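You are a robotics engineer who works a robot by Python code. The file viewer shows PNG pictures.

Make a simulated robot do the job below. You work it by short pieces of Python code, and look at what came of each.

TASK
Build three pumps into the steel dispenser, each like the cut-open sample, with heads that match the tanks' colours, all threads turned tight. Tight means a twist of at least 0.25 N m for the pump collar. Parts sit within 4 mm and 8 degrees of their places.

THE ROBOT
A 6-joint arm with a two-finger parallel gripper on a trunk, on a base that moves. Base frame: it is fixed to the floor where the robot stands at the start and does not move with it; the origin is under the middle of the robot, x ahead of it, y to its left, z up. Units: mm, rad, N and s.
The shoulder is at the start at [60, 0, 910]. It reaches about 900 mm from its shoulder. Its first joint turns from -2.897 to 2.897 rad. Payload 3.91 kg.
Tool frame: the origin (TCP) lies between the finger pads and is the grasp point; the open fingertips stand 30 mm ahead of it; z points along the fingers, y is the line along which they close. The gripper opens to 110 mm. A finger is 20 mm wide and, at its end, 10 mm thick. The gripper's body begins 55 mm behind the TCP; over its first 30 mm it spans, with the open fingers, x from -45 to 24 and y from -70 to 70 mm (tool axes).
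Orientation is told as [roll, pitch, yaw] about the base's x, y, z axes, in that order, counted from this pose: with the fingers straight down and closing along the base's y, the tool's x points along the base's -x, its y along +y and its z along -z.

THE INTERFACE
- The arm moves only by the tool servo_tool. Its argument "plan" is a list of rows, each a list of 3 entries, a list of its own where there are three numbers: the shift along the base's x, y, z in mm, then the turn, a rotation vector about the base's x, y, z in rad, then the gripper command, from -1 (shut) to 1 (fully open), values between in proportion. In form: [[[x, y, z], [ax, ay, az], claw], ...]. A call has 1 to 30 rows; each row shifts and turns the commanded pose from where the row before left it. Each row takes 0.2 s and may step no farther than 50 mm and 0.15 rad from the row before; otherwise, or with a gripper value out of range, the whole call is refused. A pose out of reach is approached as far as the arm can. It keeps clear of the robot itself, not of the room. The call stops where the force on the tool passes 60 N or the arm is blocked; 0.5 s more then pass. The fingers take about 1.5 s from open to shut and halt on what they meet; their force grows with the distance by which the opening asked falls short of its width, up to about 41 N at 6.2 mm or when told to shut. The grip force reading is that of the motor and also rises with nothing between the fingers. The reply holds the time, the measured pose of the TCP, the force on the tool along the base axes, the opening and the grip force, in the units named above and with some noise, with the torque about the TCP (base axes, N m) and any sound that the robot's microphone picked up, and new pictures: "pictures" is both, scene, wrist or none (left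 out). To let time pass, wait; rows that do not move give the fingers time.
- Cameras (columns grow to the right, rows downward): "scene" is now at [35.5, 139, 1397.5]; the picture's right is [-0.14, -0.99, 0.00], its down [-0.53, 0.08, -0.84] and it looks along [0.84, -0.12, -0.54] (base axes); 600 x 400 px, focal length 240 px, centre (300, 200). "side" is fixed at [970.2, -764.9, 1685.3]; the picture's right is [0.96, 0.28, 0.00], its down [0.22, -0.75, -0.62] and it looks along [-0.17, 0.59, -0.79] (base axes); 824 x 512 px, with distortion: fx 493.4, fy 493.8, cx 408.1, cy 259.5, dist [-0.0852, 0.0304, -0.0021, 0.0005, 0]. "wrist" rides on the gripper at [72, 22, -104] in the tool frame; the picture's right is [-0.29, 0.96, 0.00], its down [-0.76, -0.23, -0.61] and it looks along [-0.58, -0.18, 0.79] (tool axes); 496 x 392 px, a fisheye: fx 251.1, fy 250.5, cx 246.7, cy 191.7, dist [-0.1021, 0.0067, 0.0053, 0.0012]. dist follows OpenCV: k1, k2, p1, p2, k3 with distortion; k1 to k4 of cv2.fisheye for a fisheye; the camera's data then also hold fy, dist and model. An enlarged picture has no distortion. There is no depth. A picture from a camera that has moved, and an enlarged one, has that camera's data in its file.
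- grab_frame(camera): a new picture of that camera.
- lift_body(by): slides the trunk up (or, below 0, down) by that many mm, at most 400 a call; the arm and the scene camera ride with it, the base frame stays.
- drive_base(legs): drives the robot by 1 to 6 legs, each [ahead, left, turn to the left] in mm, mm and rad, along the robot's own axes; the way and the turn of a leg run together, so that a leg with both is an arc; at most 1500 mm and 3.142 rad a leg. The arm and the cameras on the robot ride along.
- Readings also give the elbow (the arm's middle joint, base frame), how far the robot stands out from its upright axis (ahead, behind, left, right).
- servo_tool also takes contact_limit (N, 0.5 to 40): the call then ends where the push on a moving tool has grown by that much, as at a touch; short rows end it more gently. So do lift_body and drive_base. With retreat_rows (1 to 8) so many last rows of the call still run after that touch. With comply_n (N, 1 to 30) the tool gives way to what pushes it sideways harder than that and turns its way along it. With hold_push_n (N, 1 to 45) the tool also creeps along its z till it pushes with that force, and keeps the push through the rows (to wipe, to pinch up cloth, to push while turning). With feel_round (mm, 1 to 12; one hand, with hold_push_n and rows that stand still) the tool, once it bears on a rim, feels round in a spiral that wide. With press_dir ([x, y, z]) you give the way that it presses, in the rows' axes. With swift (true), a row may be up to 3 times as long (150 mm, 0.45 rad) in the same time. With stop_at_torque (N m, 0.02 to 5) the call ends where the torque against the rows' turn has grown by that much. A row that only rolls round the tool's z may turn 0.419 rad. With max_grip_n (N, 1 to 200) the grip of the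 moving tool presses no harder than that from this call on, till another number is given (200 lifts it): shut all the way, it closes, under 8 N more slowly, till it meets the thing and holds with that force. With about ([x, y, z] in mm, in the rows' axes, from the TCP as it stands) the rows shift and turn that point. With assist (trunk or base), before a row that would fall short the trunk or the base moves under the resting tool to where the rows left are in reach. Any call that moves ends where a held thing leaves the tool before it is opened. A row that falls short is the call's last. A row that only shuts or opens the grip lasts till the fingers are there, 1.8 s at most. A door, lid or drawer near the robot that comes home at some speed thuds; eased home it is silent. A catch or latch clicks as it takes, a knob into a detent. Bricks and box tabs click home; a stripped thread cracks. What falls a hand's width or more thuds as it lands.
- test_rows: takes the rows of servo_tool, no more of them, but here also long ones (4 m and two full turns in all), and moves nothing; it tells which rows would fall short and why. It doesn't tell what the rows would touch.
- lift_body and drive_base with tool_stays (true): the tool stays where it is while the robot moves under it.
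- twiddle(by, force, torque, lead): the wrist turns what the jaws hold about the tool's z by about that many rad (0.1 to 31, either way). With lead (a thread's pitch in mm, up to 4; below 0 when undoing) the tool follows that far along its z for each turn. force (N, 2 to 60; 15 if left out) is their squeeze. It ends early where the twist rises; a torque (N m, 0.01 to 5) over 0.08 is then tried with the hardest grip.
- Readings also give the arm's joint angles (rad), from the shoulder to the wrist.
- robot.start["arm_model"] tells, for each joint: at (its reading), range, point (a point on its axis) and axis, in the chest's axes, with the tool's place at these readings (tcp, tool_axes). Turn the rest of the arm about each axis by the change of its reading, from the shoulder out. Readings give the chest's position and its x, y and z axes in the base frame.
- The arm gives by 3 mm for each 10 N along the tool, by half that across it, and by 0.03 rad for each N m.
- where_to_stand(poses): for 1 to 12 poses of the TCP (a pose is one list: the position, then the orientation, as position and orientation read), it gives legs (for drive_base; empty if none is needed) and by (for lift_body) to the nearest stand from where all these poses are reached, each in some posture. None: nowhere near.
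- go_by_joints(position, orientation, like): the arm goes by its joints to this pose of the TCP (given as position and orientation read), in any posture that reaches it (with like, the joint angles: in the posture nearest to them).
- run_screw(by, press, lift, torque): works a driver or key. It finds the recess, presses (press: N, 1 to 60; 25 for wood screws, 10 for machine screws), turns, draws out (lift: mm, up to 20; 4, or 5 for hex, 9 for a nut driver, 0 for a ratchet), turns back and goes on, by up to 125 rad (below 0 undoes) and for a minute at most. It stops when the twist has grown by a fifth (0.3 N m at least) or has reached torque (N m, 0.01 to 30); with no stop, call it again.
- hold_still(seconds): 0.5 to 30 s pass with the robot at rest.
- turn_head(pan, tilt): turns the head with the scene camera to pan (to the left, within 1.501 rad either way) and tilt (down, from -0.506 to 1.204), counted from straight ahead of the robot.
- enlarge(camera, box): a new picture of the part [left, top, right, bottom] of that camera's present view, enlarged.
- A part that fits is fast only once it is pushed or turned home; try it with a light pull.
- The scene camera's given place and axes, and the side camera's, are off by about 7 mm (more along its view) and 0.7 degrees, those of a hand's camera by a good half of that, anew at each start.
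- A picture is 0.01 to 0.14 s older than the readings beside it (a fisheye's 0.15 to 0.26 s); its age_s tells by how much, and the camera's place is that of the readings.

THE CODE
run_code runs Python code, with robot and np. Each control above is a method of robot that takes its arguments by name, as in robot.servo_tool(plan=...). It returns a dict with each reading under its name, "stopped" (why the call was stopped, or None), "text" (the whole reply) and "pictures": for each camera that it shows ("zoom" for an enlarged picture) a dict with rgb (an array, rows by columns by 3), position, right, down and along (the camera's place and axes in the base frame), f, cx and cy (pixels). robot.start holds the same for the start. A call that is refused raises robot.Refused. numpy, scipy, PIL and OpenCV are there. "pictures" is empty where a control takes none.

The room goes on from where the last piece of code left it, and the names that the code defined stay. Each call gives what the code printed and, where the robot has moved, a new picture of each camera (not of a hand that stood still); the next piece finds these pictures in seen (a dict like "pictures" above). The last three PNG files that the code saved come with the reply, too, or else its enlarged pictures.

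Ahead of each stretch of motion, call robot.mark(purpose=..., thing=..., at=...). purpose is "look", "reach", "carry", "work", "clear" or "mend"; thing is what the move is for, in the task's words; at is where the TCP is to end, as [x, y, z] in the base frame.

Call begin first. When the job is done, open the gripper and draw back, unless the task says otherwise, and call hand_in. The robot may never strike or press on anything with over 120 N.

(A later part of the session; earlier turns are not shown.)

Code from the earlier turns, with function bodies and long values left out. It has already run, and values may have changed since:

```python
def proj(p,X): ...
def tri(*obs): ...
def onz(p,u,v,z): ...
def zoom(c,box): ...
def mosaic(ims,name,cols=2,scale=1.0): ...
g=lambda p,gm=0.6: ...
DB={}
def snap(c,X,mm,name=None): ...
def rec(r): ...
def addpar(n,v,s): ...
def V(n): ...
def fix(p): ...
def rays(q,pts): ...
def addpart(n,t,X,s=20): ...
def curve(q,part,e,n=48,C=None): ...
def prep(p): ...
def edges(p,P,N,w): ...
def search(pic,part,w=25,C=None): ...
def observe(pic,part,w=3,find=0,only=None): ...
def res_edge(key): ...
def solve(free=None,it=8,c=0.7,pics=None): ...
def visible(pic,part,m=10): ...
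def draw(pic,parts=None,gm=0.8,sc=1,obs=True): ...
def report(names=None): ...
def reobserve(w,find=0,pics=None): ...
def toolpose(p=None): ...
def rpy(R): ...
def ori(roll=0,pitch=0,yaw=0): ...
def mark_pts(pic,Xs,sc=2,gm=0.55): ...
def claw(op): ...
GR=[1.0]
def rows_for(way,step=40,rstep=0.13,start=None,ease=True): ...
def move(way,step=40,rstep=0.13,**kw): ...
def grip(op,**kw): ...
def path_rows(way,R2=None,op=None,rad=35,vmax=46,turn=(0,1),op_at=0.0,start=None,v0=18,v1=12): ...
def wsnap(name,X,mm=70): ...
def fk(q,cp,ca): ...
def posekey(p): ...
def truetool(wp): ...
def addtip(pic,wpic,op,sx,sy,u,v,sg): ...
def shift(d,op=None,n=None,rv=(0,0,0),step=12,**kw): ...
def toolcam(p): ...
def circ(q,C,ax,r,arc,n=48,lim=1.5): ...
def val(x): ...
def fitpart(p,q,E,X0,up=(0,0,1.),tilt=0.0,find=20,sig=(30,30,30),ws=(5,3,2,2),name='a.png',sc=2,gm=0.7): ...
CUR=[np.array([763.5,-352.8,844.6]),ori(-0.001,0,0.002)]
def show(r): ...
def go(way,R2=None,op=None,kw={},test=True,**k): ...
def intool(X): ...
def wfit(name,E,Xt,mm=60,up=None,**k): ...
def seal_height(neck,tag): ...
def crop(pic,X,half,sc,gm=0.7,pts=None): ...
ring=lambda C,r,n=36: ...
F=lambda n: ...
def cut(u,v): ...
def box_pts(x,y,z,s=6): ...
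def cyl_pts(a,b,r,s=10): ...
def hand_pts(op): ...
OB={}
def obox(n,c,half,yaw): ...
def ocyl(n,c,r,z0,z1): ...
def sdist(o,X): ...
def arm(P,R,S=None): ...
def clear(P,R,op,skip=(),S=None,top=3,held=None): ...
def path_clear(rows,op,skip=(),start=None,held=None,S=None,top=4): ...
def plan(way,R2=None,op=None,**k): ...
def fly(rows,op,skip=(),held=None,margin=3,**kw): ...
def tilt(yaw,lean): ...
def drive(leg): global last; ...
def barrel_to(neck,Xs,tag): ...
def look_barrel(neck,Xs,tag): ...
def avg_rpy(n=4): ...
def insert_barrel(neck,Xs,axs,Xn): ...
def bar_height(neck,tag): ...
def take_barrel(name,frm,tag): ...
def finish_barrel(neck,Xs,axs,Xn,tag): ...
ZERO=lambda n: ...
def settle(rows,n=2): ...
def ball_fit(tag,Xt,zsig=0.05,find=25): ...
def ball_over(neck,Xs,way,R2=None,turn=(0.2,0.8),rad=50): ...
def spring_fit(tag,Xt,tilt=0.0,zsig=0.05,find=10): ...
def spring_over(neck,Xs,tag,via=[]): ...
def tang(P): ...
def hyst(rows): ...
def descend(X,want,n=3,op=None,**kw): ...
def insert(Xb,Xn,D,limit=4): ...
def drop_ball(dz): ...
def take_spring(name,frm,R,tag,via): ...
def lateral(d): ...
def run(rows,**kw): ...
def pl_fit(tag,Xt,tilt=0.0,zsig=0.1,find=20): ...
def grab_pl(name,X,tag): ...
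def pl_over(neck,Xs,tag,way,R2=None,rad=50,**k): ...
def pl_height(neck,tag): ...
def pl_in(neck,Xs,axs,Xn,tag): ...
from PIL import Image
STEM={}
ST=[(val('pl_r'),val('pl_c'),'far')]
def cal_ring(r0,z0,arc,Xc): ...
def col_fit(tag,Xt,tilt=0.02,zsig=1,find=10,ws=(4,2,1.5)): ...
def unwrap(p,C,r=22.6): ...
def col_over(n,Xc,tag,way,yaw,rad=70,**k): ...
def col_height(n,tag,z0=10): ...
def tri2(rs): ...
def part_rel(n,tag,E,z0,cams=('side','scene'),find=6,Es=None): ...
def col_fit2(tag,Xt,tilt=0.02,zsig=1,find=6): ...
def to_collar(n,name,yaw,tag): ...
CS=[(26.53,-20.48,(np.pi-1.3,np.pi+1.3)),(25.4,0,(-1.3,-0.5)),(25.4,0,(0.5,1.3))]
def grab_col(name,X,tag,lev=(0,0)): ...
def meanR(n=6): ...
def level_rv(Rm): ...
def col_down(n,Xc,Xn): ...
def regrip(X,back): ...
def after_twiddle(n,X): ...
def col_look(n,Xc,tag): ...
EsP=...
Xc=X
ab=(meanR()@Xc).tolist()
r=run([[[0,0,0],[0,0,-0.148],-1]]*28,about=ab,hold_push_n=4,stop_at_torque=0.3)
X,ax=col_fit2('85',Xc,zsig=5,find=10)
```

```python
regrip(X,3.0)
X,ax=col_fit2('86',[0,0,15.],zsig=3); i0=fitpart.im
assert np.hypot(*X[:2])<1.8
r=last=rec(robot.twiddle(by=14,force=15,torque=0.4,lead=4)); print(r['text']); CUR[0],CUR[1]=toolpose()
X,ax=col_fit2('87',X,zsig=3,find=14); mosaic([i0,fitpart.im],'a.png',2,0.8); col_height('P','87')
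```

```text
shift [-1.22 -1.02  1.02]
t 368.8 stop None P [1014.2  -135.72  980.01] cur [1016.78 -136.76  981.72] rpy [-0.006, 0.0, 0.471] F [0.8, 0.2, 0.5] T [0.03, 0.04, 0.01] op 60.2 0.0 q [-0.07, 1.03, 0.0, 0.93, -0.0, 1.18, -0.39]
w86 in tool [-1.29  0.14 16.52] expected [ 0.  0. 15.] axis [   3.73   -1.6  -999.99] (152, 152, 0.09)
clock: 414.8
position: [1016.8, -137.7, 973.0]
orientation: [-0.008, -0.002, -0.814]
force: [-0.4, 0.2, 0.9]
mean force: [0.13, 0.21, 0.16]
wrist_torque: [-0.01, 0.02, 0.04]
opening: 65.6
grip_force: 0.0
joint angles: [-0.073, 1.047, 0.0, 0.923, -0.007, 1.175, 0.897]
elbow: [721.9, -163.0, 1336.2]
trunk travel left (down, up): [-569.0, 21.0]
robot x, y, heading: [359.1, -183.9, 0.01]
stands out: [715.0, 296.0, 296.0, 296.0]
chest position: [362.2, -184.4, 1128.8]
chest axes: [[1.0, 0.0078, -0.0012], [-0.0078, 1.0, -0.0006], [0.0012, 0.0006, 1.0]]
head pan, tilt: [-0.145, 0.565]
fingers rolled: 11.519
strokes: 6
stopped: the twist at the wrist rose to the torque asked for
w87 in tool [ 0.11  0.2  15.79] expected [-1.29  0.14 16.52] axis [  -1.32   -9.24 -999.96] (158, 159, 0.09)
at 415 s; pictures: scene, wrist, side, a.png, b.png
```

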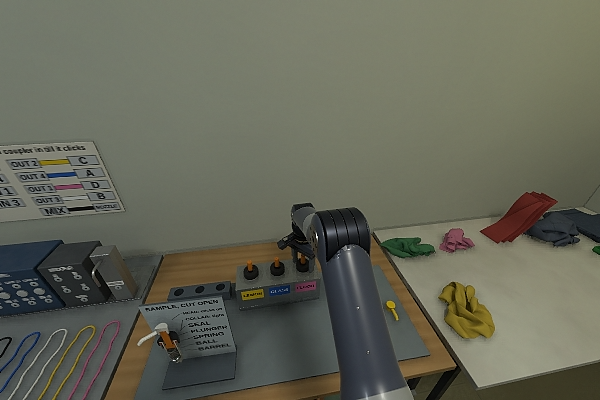

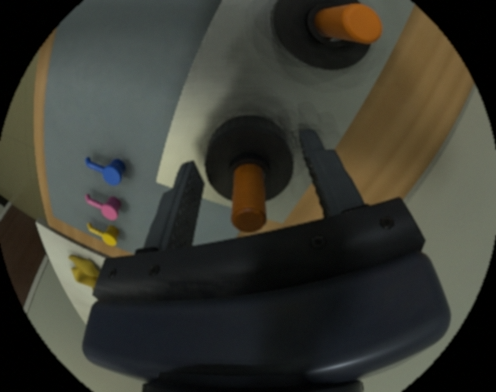

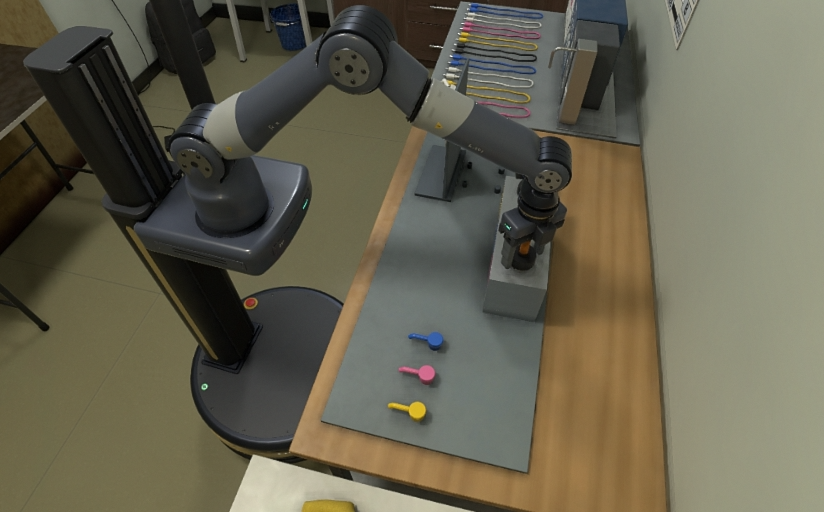

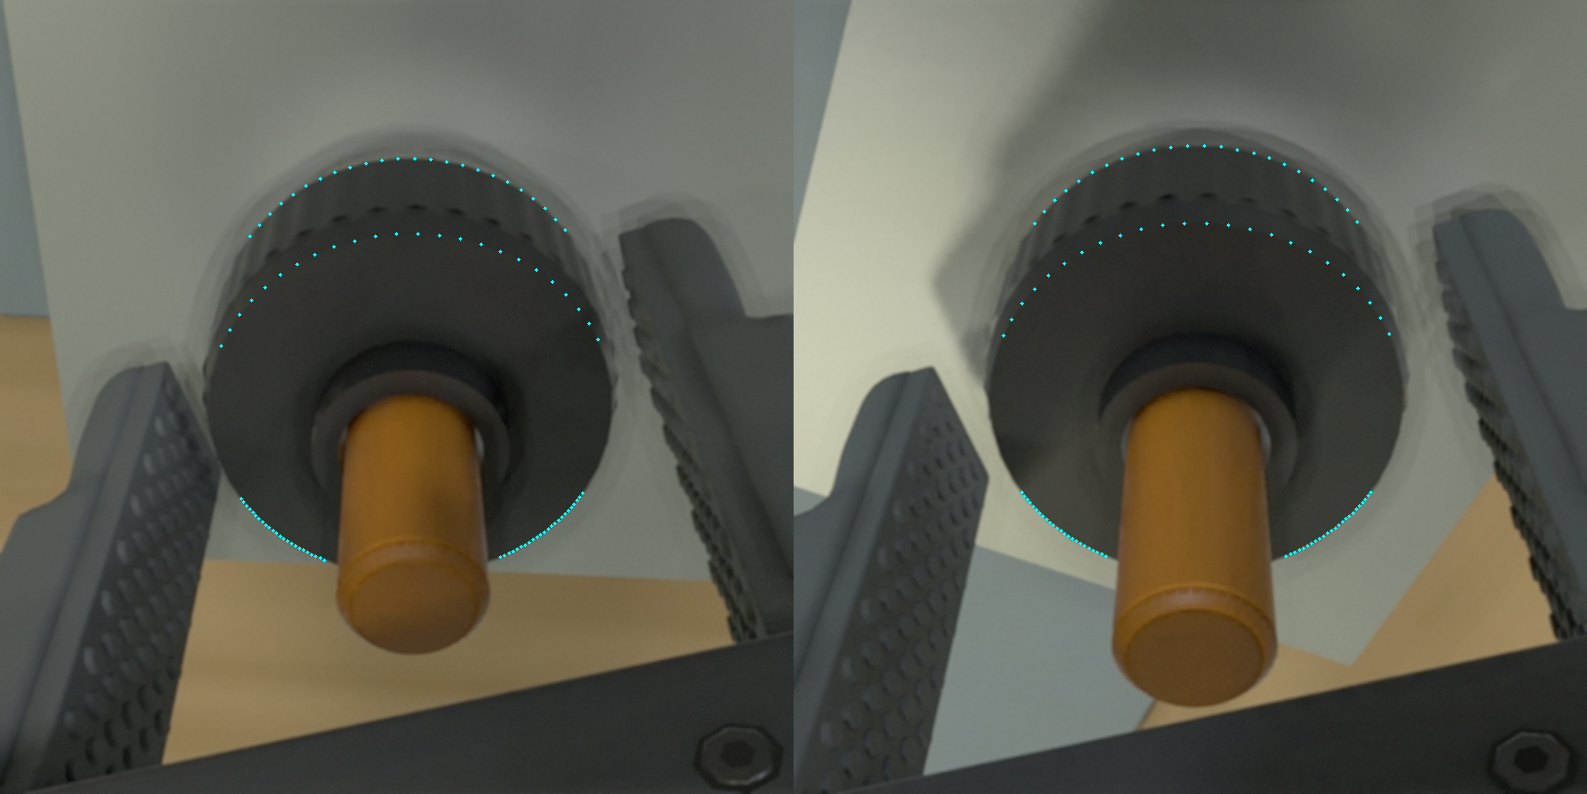

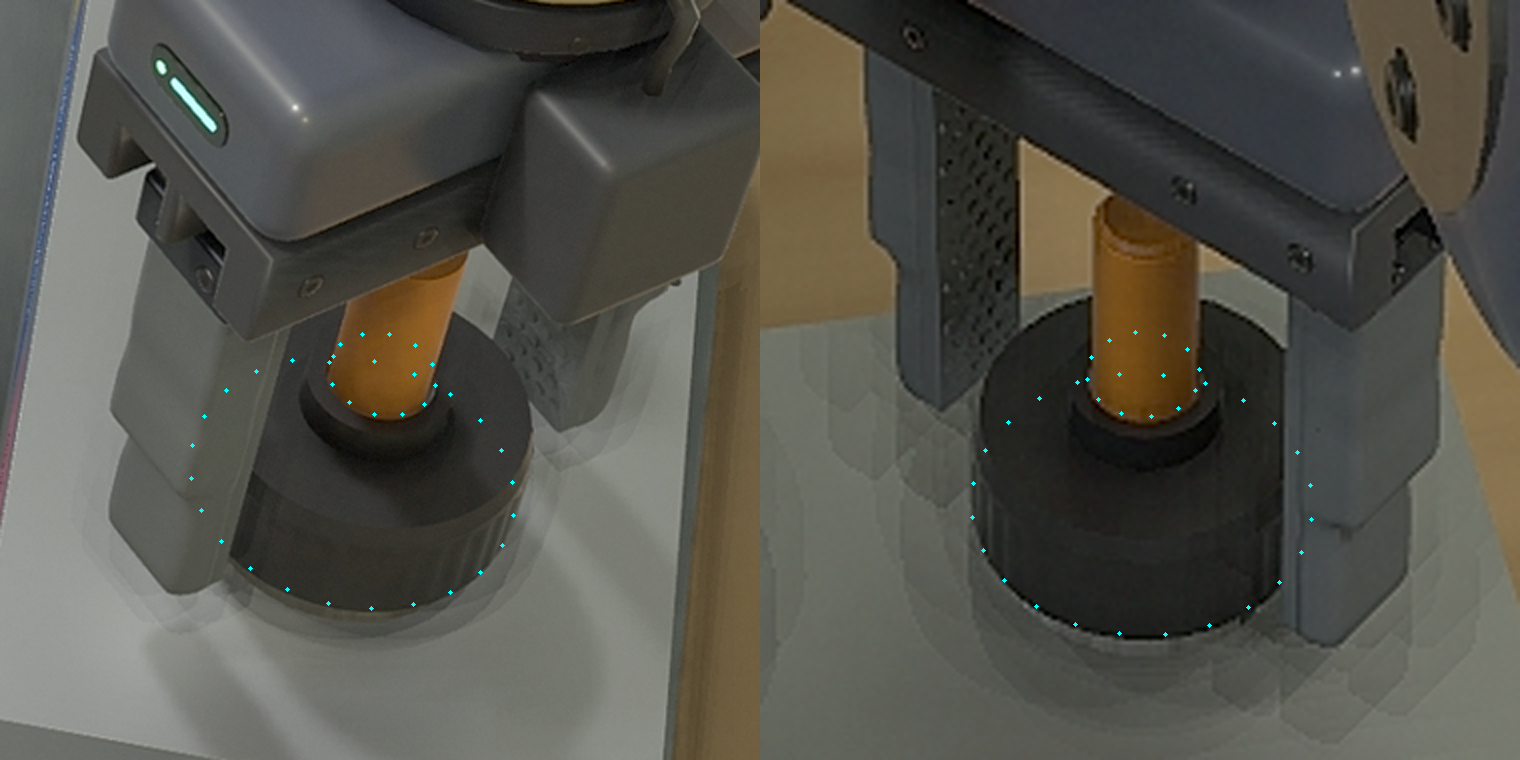

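```python
GR[0]=claw(66); after_twiddle('P',X)
ims=[]
for n in 'YPB':
    C=V('head'+n)+[-22,0,-10]
    snap('side',C,80,'sh'+n); ims.append(crop('sh'+n,C,240,1.25))
for n in 'YPB':
    C=V('head'+n)+[-22,0,-10]
    snap('scene',C,80,'ch'+n); ims.append(crop('ch'+n,C,100,3))
mosaic(ims,'a.png',3)
p=snap('scene',V('neckB')+[-50,0,-50],220); Image.fromarray(p['rgb']).resize((1200,800),Image.LANCZOS).save('b.png')
print(val('head_R'),[k for k in DB if 'ch' in k][:10])
```

```text
anchored [1015.88 -136.51  973.02] [ 5.56 -0.94 -0.01]
15.145914061752627 ['chY', 'chP', 'chB']
at 415 s; pictures: a.png, b.png
```

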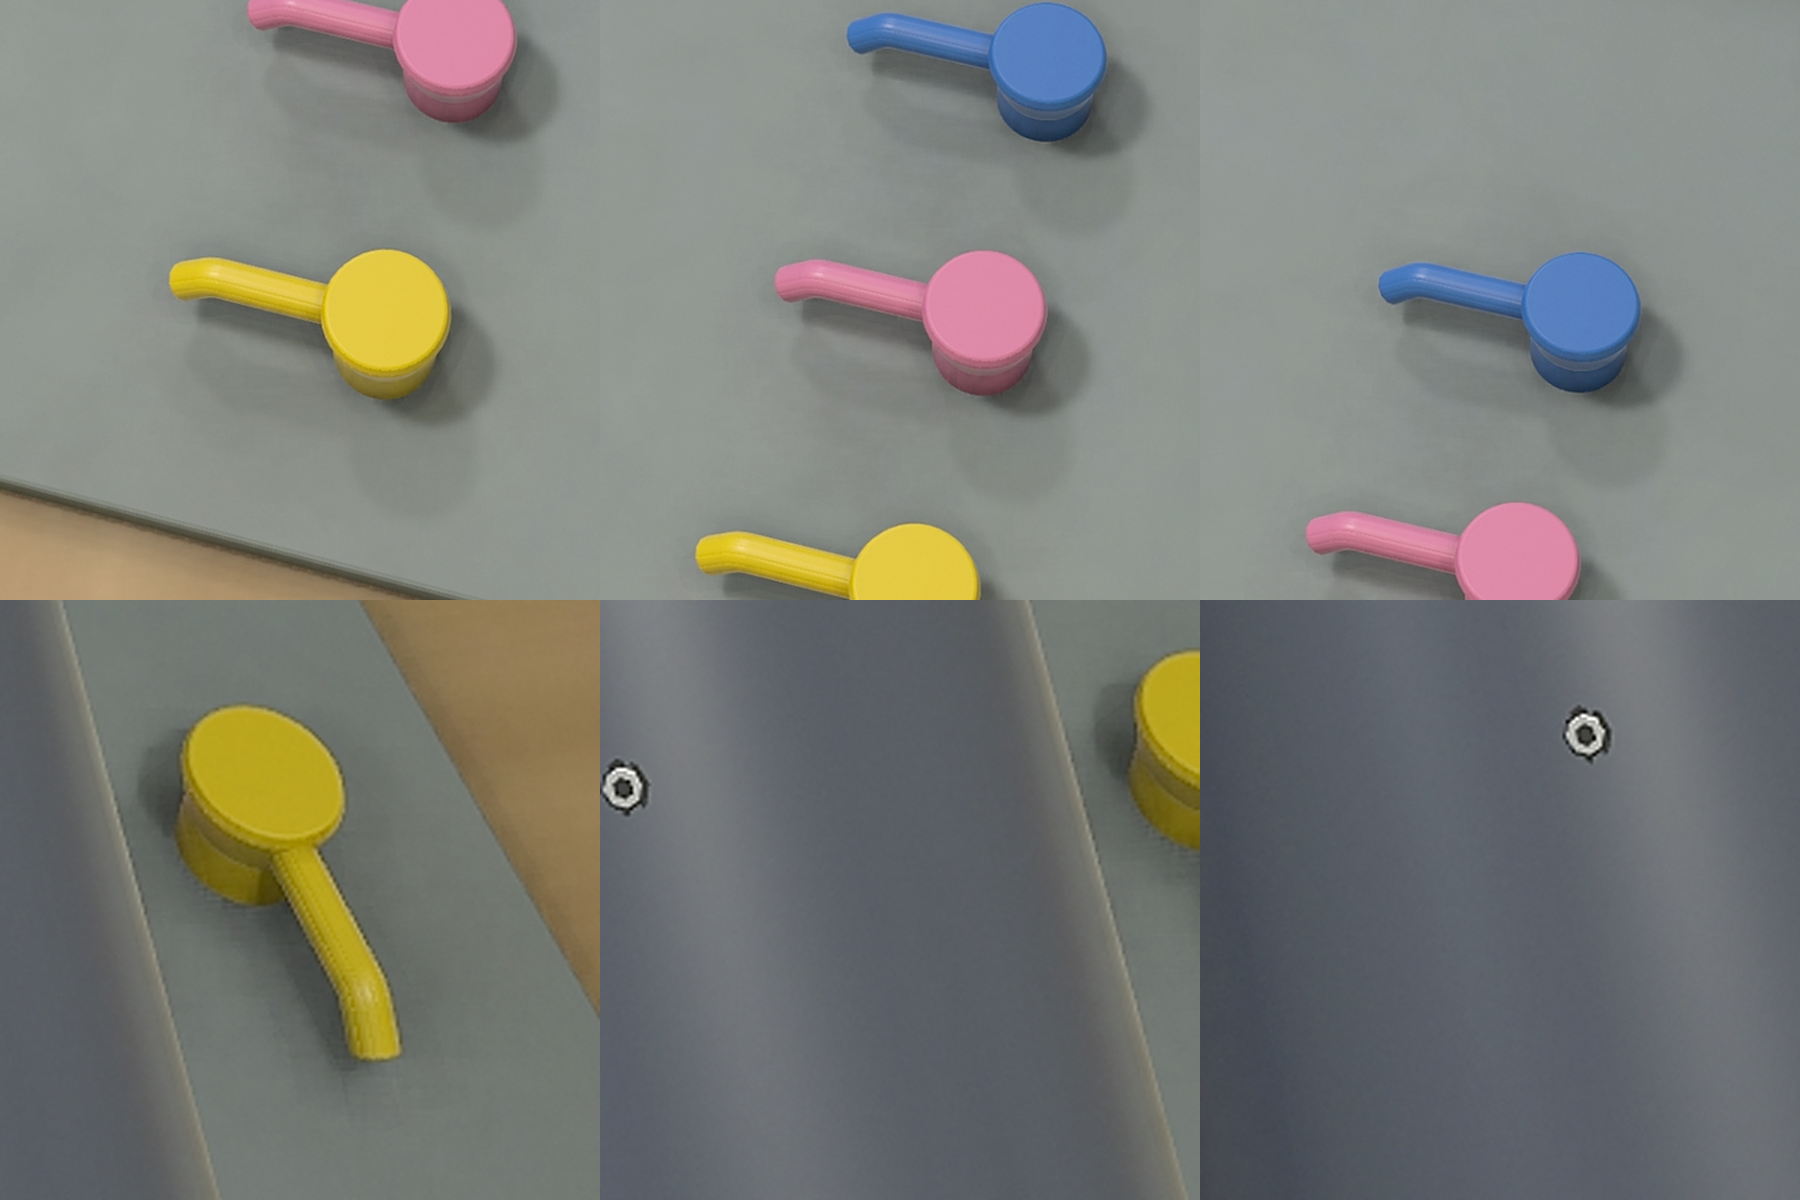

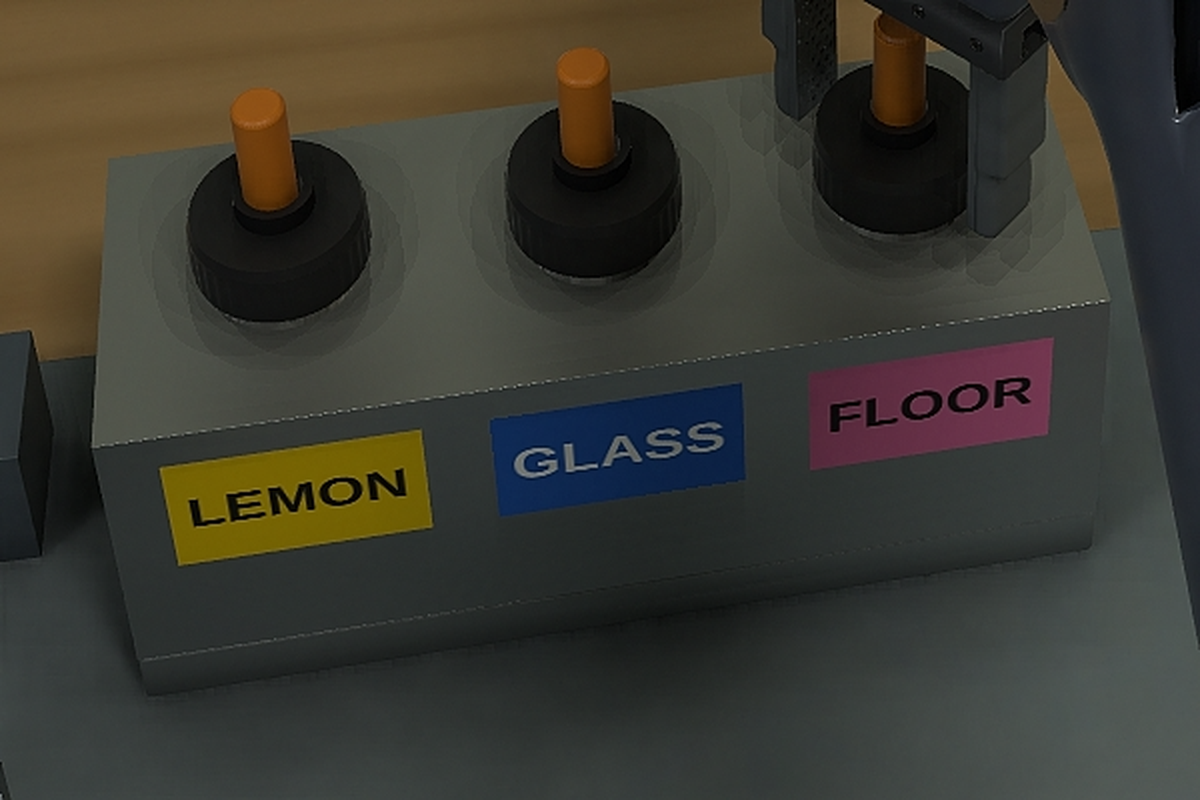

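```python
def croppix(pic,X,half,sc,uv):
    p=DB[pic]; q=fix(p); u,v=proj(q,X)[0]; H,W=p['rgb'].shape[:2]; l=int(np.clip(u-half,0,W-2*half)); t=int(np.clip(v-half,0,H-2*half))
    return q['position'],rays(q,np.array([[l+uv[0]/sc,t+uv[1]/sc]]))[0]
C=V('headY')+[-22,0,-10]
rs=[croppix('shY',C,240,1.25,(176,283)),croppix('chY',C,100,3,(377,452))]; rs=[(o,d/np.linalg.norm(d)) for o,d in rs]
tip,e=tri2(rs)
rs=[croppix('shY',C,240,1.25,(386,308)),croppix('chY',C,100,3,(264,172))]; rs=[(o,d/np.linalg.norm(d)) for o,d in rs]
top,e2=tri2(rs); print(tip-top,e,e2,top-V('headY'),'spout yaw',np.arctan2(-(tip-top)[1],-(tip-top)[0]))
HZ=11.
H=V('headY')+[0,0,HZ+28]; P=CUR[0].copy()
rows=settle(plan([P+[0,0,80],np.r_[P[:2]+0.4*(H-P)[:2],P[2]+80],H+[0,0,50],H],ori(yaw=0.04),op=46,op_at=0.35,rad=50,v0=14,turn=(0.05,0.8)),2)
print(len(rows),path_clear(rows,66,['collarP','neckP','headY','headYs']))
robot.mark(purpose='reach',thing='yellow head',at=(V('headY')+[0,0,HZ]).tolist())
assert path_clear(rows[:4],66,[])[0][0]>3
fly(rows,46,skip=['collarP','neckP','stemP'])
p=wsnap('w88',V('headY')+[-12,0,-8],75)
HE2=[(15.15,0,'far')]
X,ax=fitpart(p,toolcam(p),HE2,intool(V('headY')),up=np.array([0,0,-1.]),find=20,sig=(30,30,0.3)); print(X,intool(V('headY')),fitpart.q); mosaic([fitpart.im],'a.png',1)
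snap('side',V('neckP')+[0,0,17],60,'s88'); snap('scene',V('neckP')+[0,0,17],60,'c88')
part_rel('P','88',CS,3.5)
```

```text
[-52.75  -2.6  -14.09] [0.78, 0.78] [0.03, 0.03] [-0.09  0.15  0.39] spout yaw 0.04917111559579894
15 [(10.3, 'finger', 'stemP', 2), (17.0, 'finger', 'headP', 12), (23.1, 'finger', 'disp', 0), (25.3, 'finger', 'headPs', 12)]
clearance [(9.6, 'finger', 'headY', 12), (17.0, 'finger', 'headYs', 12), (23.2, 'finger', 'disp', 0), (26.5, 'finger', 'headP', 12)]
t 418.7 stop None P [ 891.39 -444.15  871.6 ] cur [ 892.55 -445.49  873.22] rpy [-0.009, 0.005, 0.04] F [0.8, 0.2, -0.1] T [-0.04, -0.02, 0.0] op 45.6 0.0 q [0.51, 1.09, 0.0, 1.22, -0.01, 0.83, -0.53]
   >> mean force: [0.28, 0.13, -0.28]
[-1.5  -1.67 38.93] [ 0.  0. 39.] (45, 48, 0.11)
side [-0.42 -0.13  3.5 ] (144, 144, 0.15)
scene [-0.32 -0.12  3.5 ] (144, 144, 0.07)
rel. flange top [-0.4  -0.13  3.55] [0.03, 0.03]
at 419 s; pictures: scene, wrist, side, a.png, b.png
```

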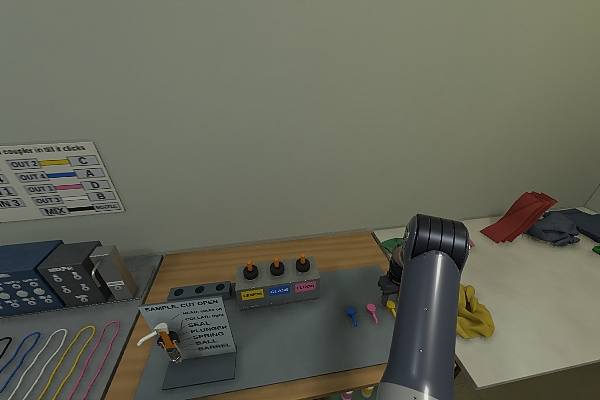

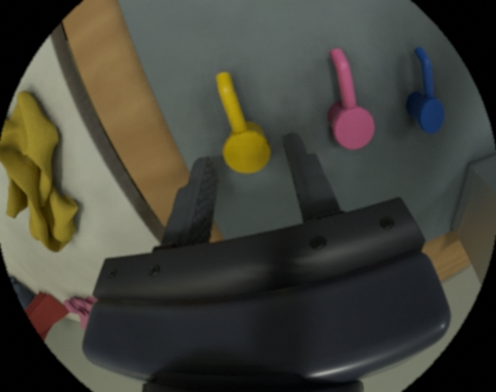

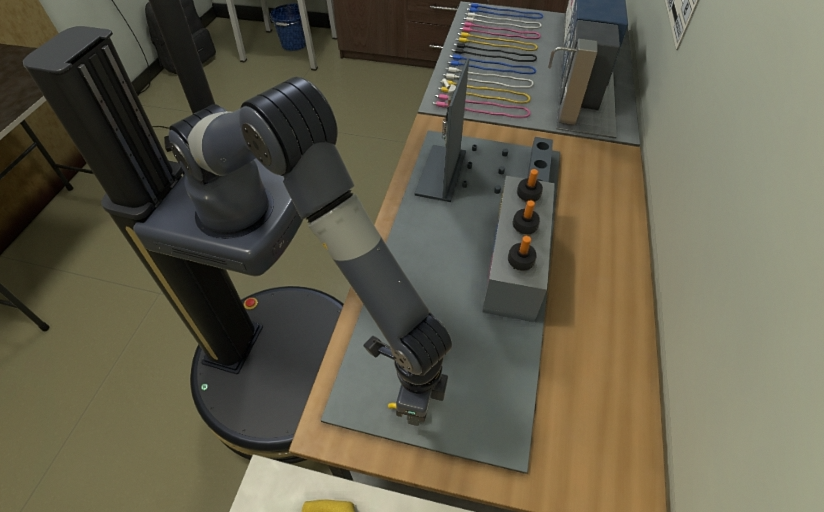

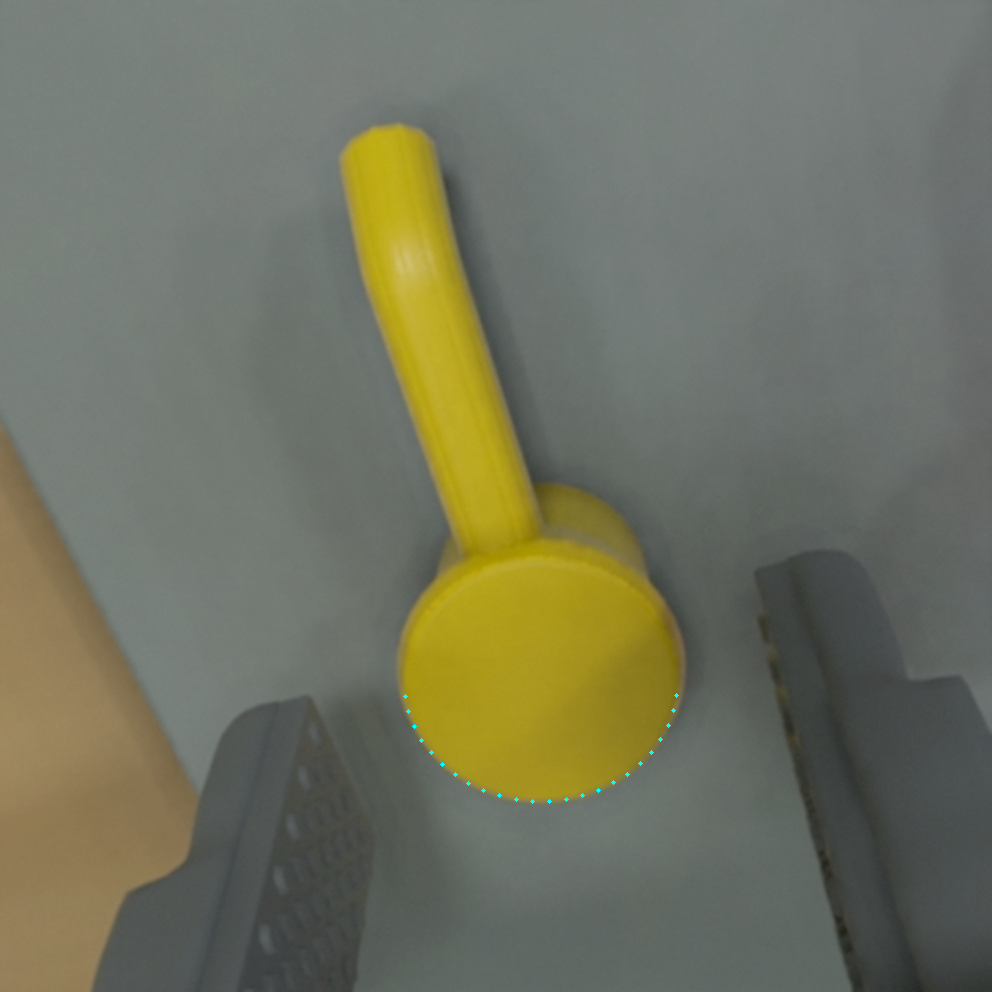

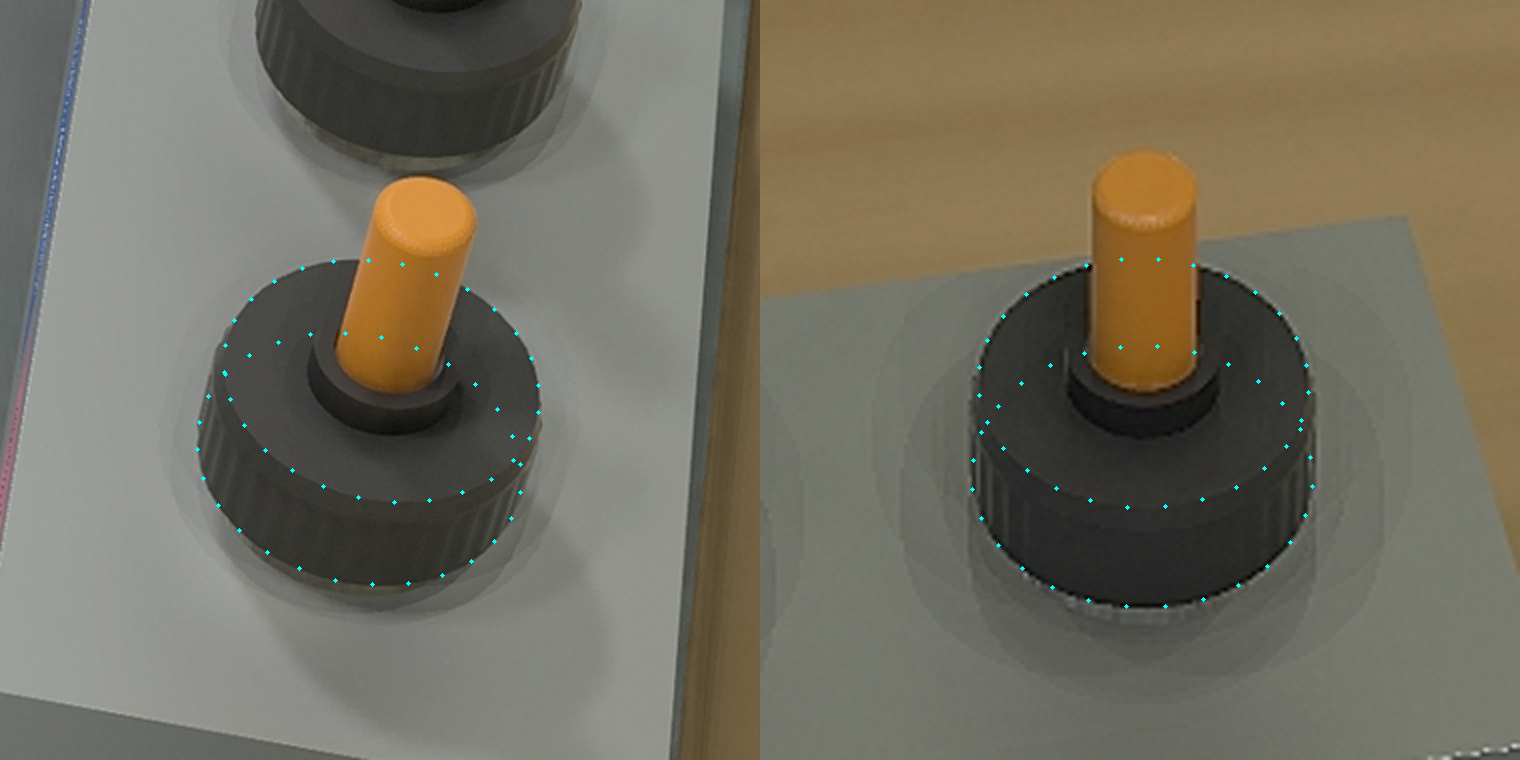

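```python
p=DB['w88']; q=toolcam(p)
HE3=[(15.15,0,(-1.0,1.0)),(15.55,-1.5,(1.25,1.9)),(15.55,-1.5,(-1.9,-1.25))]
X,ax=fitpart(p,q,HE3,X,up=np.array([0,0,-1.]),find=0,sig=(30,30,0.3)); print(X,fitpart.q)
Xh0=X.copy()
descend(X,[0,0,HZ]); grip(0,max_grip_n=25); assert 27<last['opening']<33
def head_fit(tag,Xt,E=None,tilt=0.0,zsig=0.5,find=12,ws=(4,2,1.5)):
    P,R=toolpose(); p=wsnap('w'+tag,P+R@(np.array(Xt)+[14,0,8]),75)
    X,ax=fitpart(p,toolcam(p),HE3 if E is None else E,Xt,up=np.array([0,0,-1.]),tilt=tilt,find=find,sig=(30,30,zsig),ws=ws); print('head in tool',X,'axis',ax*1000,fitpart.q); return X,ax
Xh,ax=head_fit('89',[0,0,HZ]); mosaic([fitpart.im],'a.png',1)
```

```text
[-1.31 -1.7  38.67] (133, 144, 0.23)
t 419.6 stop None P [ 893.92 -445.75  845.49] cur [ 894.3  -446.46  845.55] rpy [-0.008, 0.005, 0.041] F [0.5, 0.6, 0.6] T [0.04, -0.03, 0.0] op 45.6 0.0 q [0.51, 1.15, 0.0, 1.19, -0.01, 0.8, -0.53]
t 420.8 stop None P [ 894.64 -445.38  846.18] cur [ 894.3  -446.46  845.55] rpy [-0.009, 0.002, 0.039] F [-0.1, 0.2, 0.2] T [0.0, 0.02, 0.05] op 30.3 24.0 q [0.51, 1.14, 0.0, 1.2, -0.01, 0.8, -0.53]
   >> mean force: [0.02, 0.11, 0.17]
head in tool [-0.03 -0.33 12.8 ] axis [   -0.     0. -1000.] (99, 119, 0.22)
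at 421 s; pictures: scene, wrist, side, a.png
```

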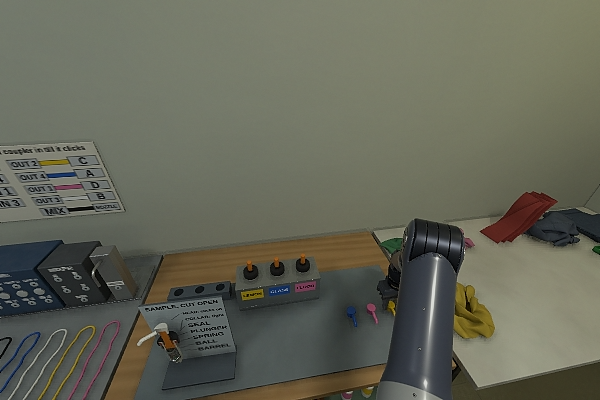

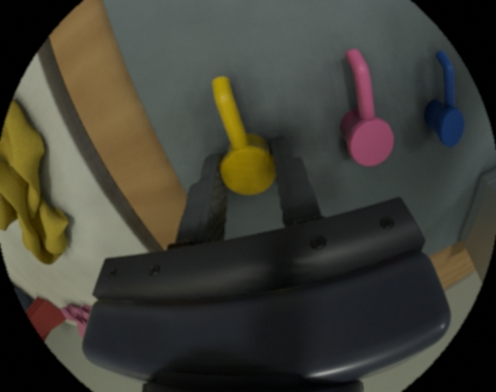

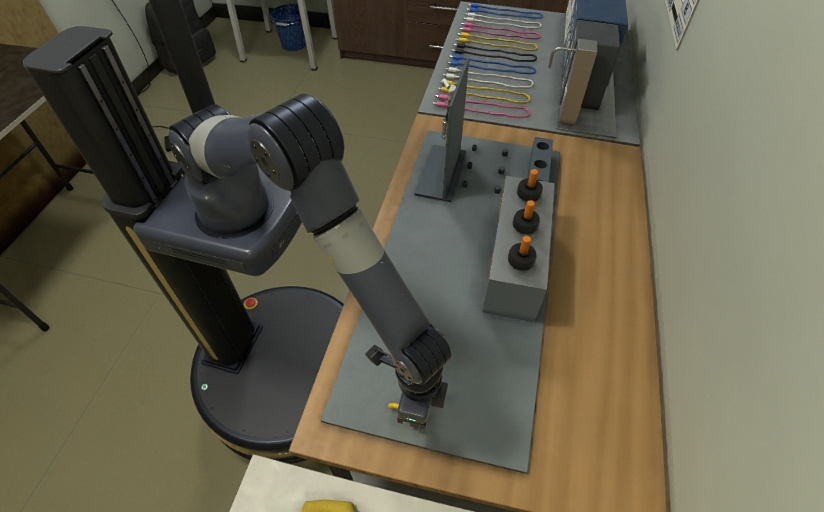

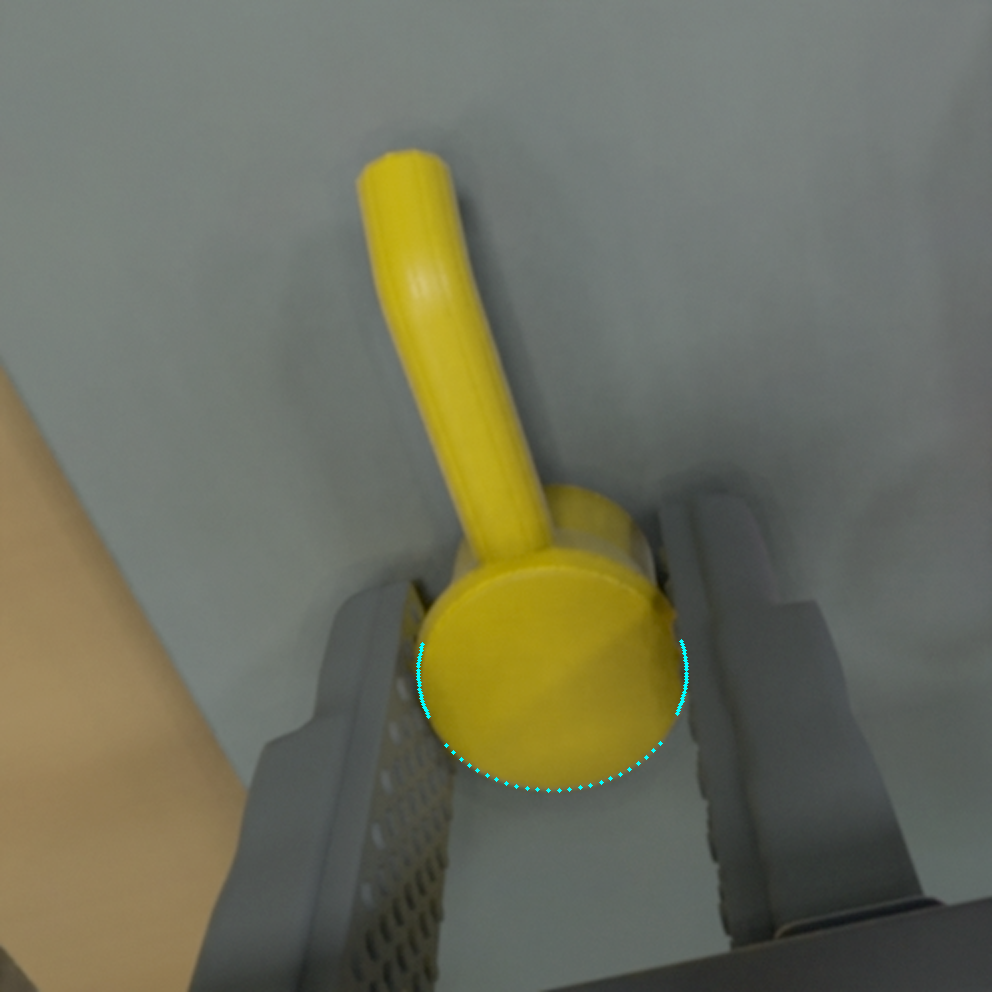

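```python
def arcs_test(name,Xt):
    p=DB[name]; q=toolcam(p)
    for arc in [(np.pi+0.15,np.pi+1.0),(np.pi-1.0,np.pi-0.15)]:
        print(arc,proj(q,np.array(Xt)).round(0),circ(q,np.array(Xt)+[0,0,25.7],np.array([0,0,-1.]),12.9,arc,3)[0].round(0).tolist())
arcs_test('w88',Xh0)
p=DB['w88']; q=toolcam(p)
# which side is the free one: the one to the picture's right
cand=[(np.pi+0.15,np.pi+1.0),(np.pi-1.0,np.pi-0.15)]; free=max(cand,key=lambda a:circ(q,Xh0+[0,0,25.7],np.array([0,0,-1.]),12.9,a,3)[0][1,0])
left=min([(1.25,1.9),(-1.9,-1.25)],key=lambda a:circ(q,Xh0,np.array([0,0,-1.]),15.5,a,3)[0][1,0])
HE4=[(15.15,0,(-1.0,1.0)),(15.55,-1.5,left),(12.9,-25.7,free)]
print(fitpart(p,q,HE4,Xh0,up=np.array([0,0,-1.]),find=0,sig=(30,30,0.3),tilt=0.1,ws=(4,2,1.5)),fitpart.q)
p=DB['w89']; Xh,ax=fitpart(p,toolcam(p),HE4,[0.3,0,11.3],up=np.array([0,0,-1.]),find=4,sig=(30,30,0.3),tilt=0.1,ws=(4,2,1.5)); print(Xh,ax*1000,fitpart.q); i0=fitpart.im
OB.pop('headY'); OB.pop('headYs'); CUR[0]=V('headY')-CUR[1]@Xh
NX={'Y':np.array([0.7,-0.75]),'B':np.array([0.4,-0.9]),'P':np.array([-0.4,-0.13])}
def stem_tip(n,tag):
    N=V('neck'+n)+[0,0,7.4]; snap('side',N+[0,0,30],60,'s'+tag); snap('scene',N+[0,0,30],60,'c'+tag); return part_rel(n,tag,ST,45.2)
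for n in 'YBP': STEM[n]=stem_tip(n,'90'+n)
def head_over(n,Xh,name):
    R2=ori(yaw=0.045); N=V('neck'+n)+[0,0,7.4]; H=N+np.r_[STEM[n][:2],45.2+8+25.7]-R2@Xh
    robot.mark(purpose='carry',thing=name,at=(H-[0,0,20]).tolist())
    hb=np.vstack([cyl_pts(Xh,Xh+[0,0,25.7],15.5),cyl_pts(Xh+[15,0,6],Xh+[54,0,15],6)]); P=CUR[0].copy()
    k=min(0.85,(H[1]-P[1]-(H[1]+240))/(H[1]-P[1])) if P[1]<-300 else 0.3
    rows=settle(plan([P+[0,0,70],np.r_[P[:2]+max(k,0.35)*(H-P)[:2],H[2]+10],np.r_[H[0]-3,H[1]-12,H[2]+10],H],R2,rad=70,v0=12),2)
    fly(rows,31,held=hb)
def head_look(n,Xh,tag):
    N=V('neck'+n)+[0,0,7.4]
    X,ax=head_fit(tag,Xh,HE4,tilt=0.1,zsig=0.5,find=8); i1=fitpart.im
    snap('side',N+[0,0,55],60,'s'+tag); snap('scene',N+[0,0,55],60,'c'+tag)
    mosaic([i1],'a.png',1); mosaic([crop('s'+tag,N+[0,0,55],190,2),crop('c'+tag,N+[0,0,55],95,4)],'b.png'); return X,ax
head_over('Y',Xh,'yellow head')
Xh,axh=head_look('Y',Xh,'91'); mosaic([i0,fitpart.im],'a.png')
```

```text
(3.291592653589793, 4.141592653589793) [[270. 343.]] [[262.0, 243.0], [241.0, 251.0], [225.0, 266.0]]
(2.141592653589793, 2.991592653589793) [[270. 343.]] [[315.0, 266.0], [299.0, 251.0], [278.0, 243.0]]
(array([-1.28, -1.77, 38.54]), array([-0.  , -0.02, -1.  ])) (134, 141, 0.14)
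[ 0.37  0.1  11.73] [ -33.37   10.   -999.39] (141, 144, 0.29)
side [ 0.6  -0.18 45.2 ] (48, 48, 0.17)
scene [ 0.13 -0.2  45.2 ] (48, 48, 0.1)
rel. flange top [ 0.53 -0.08 44.96] [0.14, 0.14]
side [-0.03 -0.38 45.2 ] (48, 48, 0.12)
scene [-0.41 -0.28 45.2 ] (48, 48, 0.11)
rel. flange top [-0.07 -0.23 44.96] [0.08, 0.08]
side [-0.75 -0.19 45.2 ] (48, 48, 0.07)
scene [-1.09  0.08 45.2 ] (48, 48, 0.18)
rel. flange top [-0.75  0.05 44.89] [0.03, 0.03]
clearance [(8.2, 'held', 'stemY', 15), (13.3, 'finger', 'stemY', 15), (15.7, 'held', 'stemB', 12), (21.7, 'finger', 'stemB', 12)]
t 423.3 stop stopped in row 11: the held thing left the tool; the commanded pose is now the measured one P [ 948.64 -199.18 1051.43] cur [ 948.64 -199.18 1051.43] rpy [-0.011, 0.005, 0.047] F [-1.2, -0.1, -0.1] T [-0.06, 0.01, -0.02] op 6.5 0.0 q [0.03, 0.76, 0.0, 1.2, -0.01, 1.18, -0.07]
   >> heard: thud, thud
   >> stopped in row 11: the held thing left the tool; the commanded pose is now the measured one
head in tool [-0.89  2.55 11.76] axis [-188.7    73.84 -979.25] (36, 41, 0.33)
at 423 s; pictures: scene, wrist, side, b.png, a.png
```

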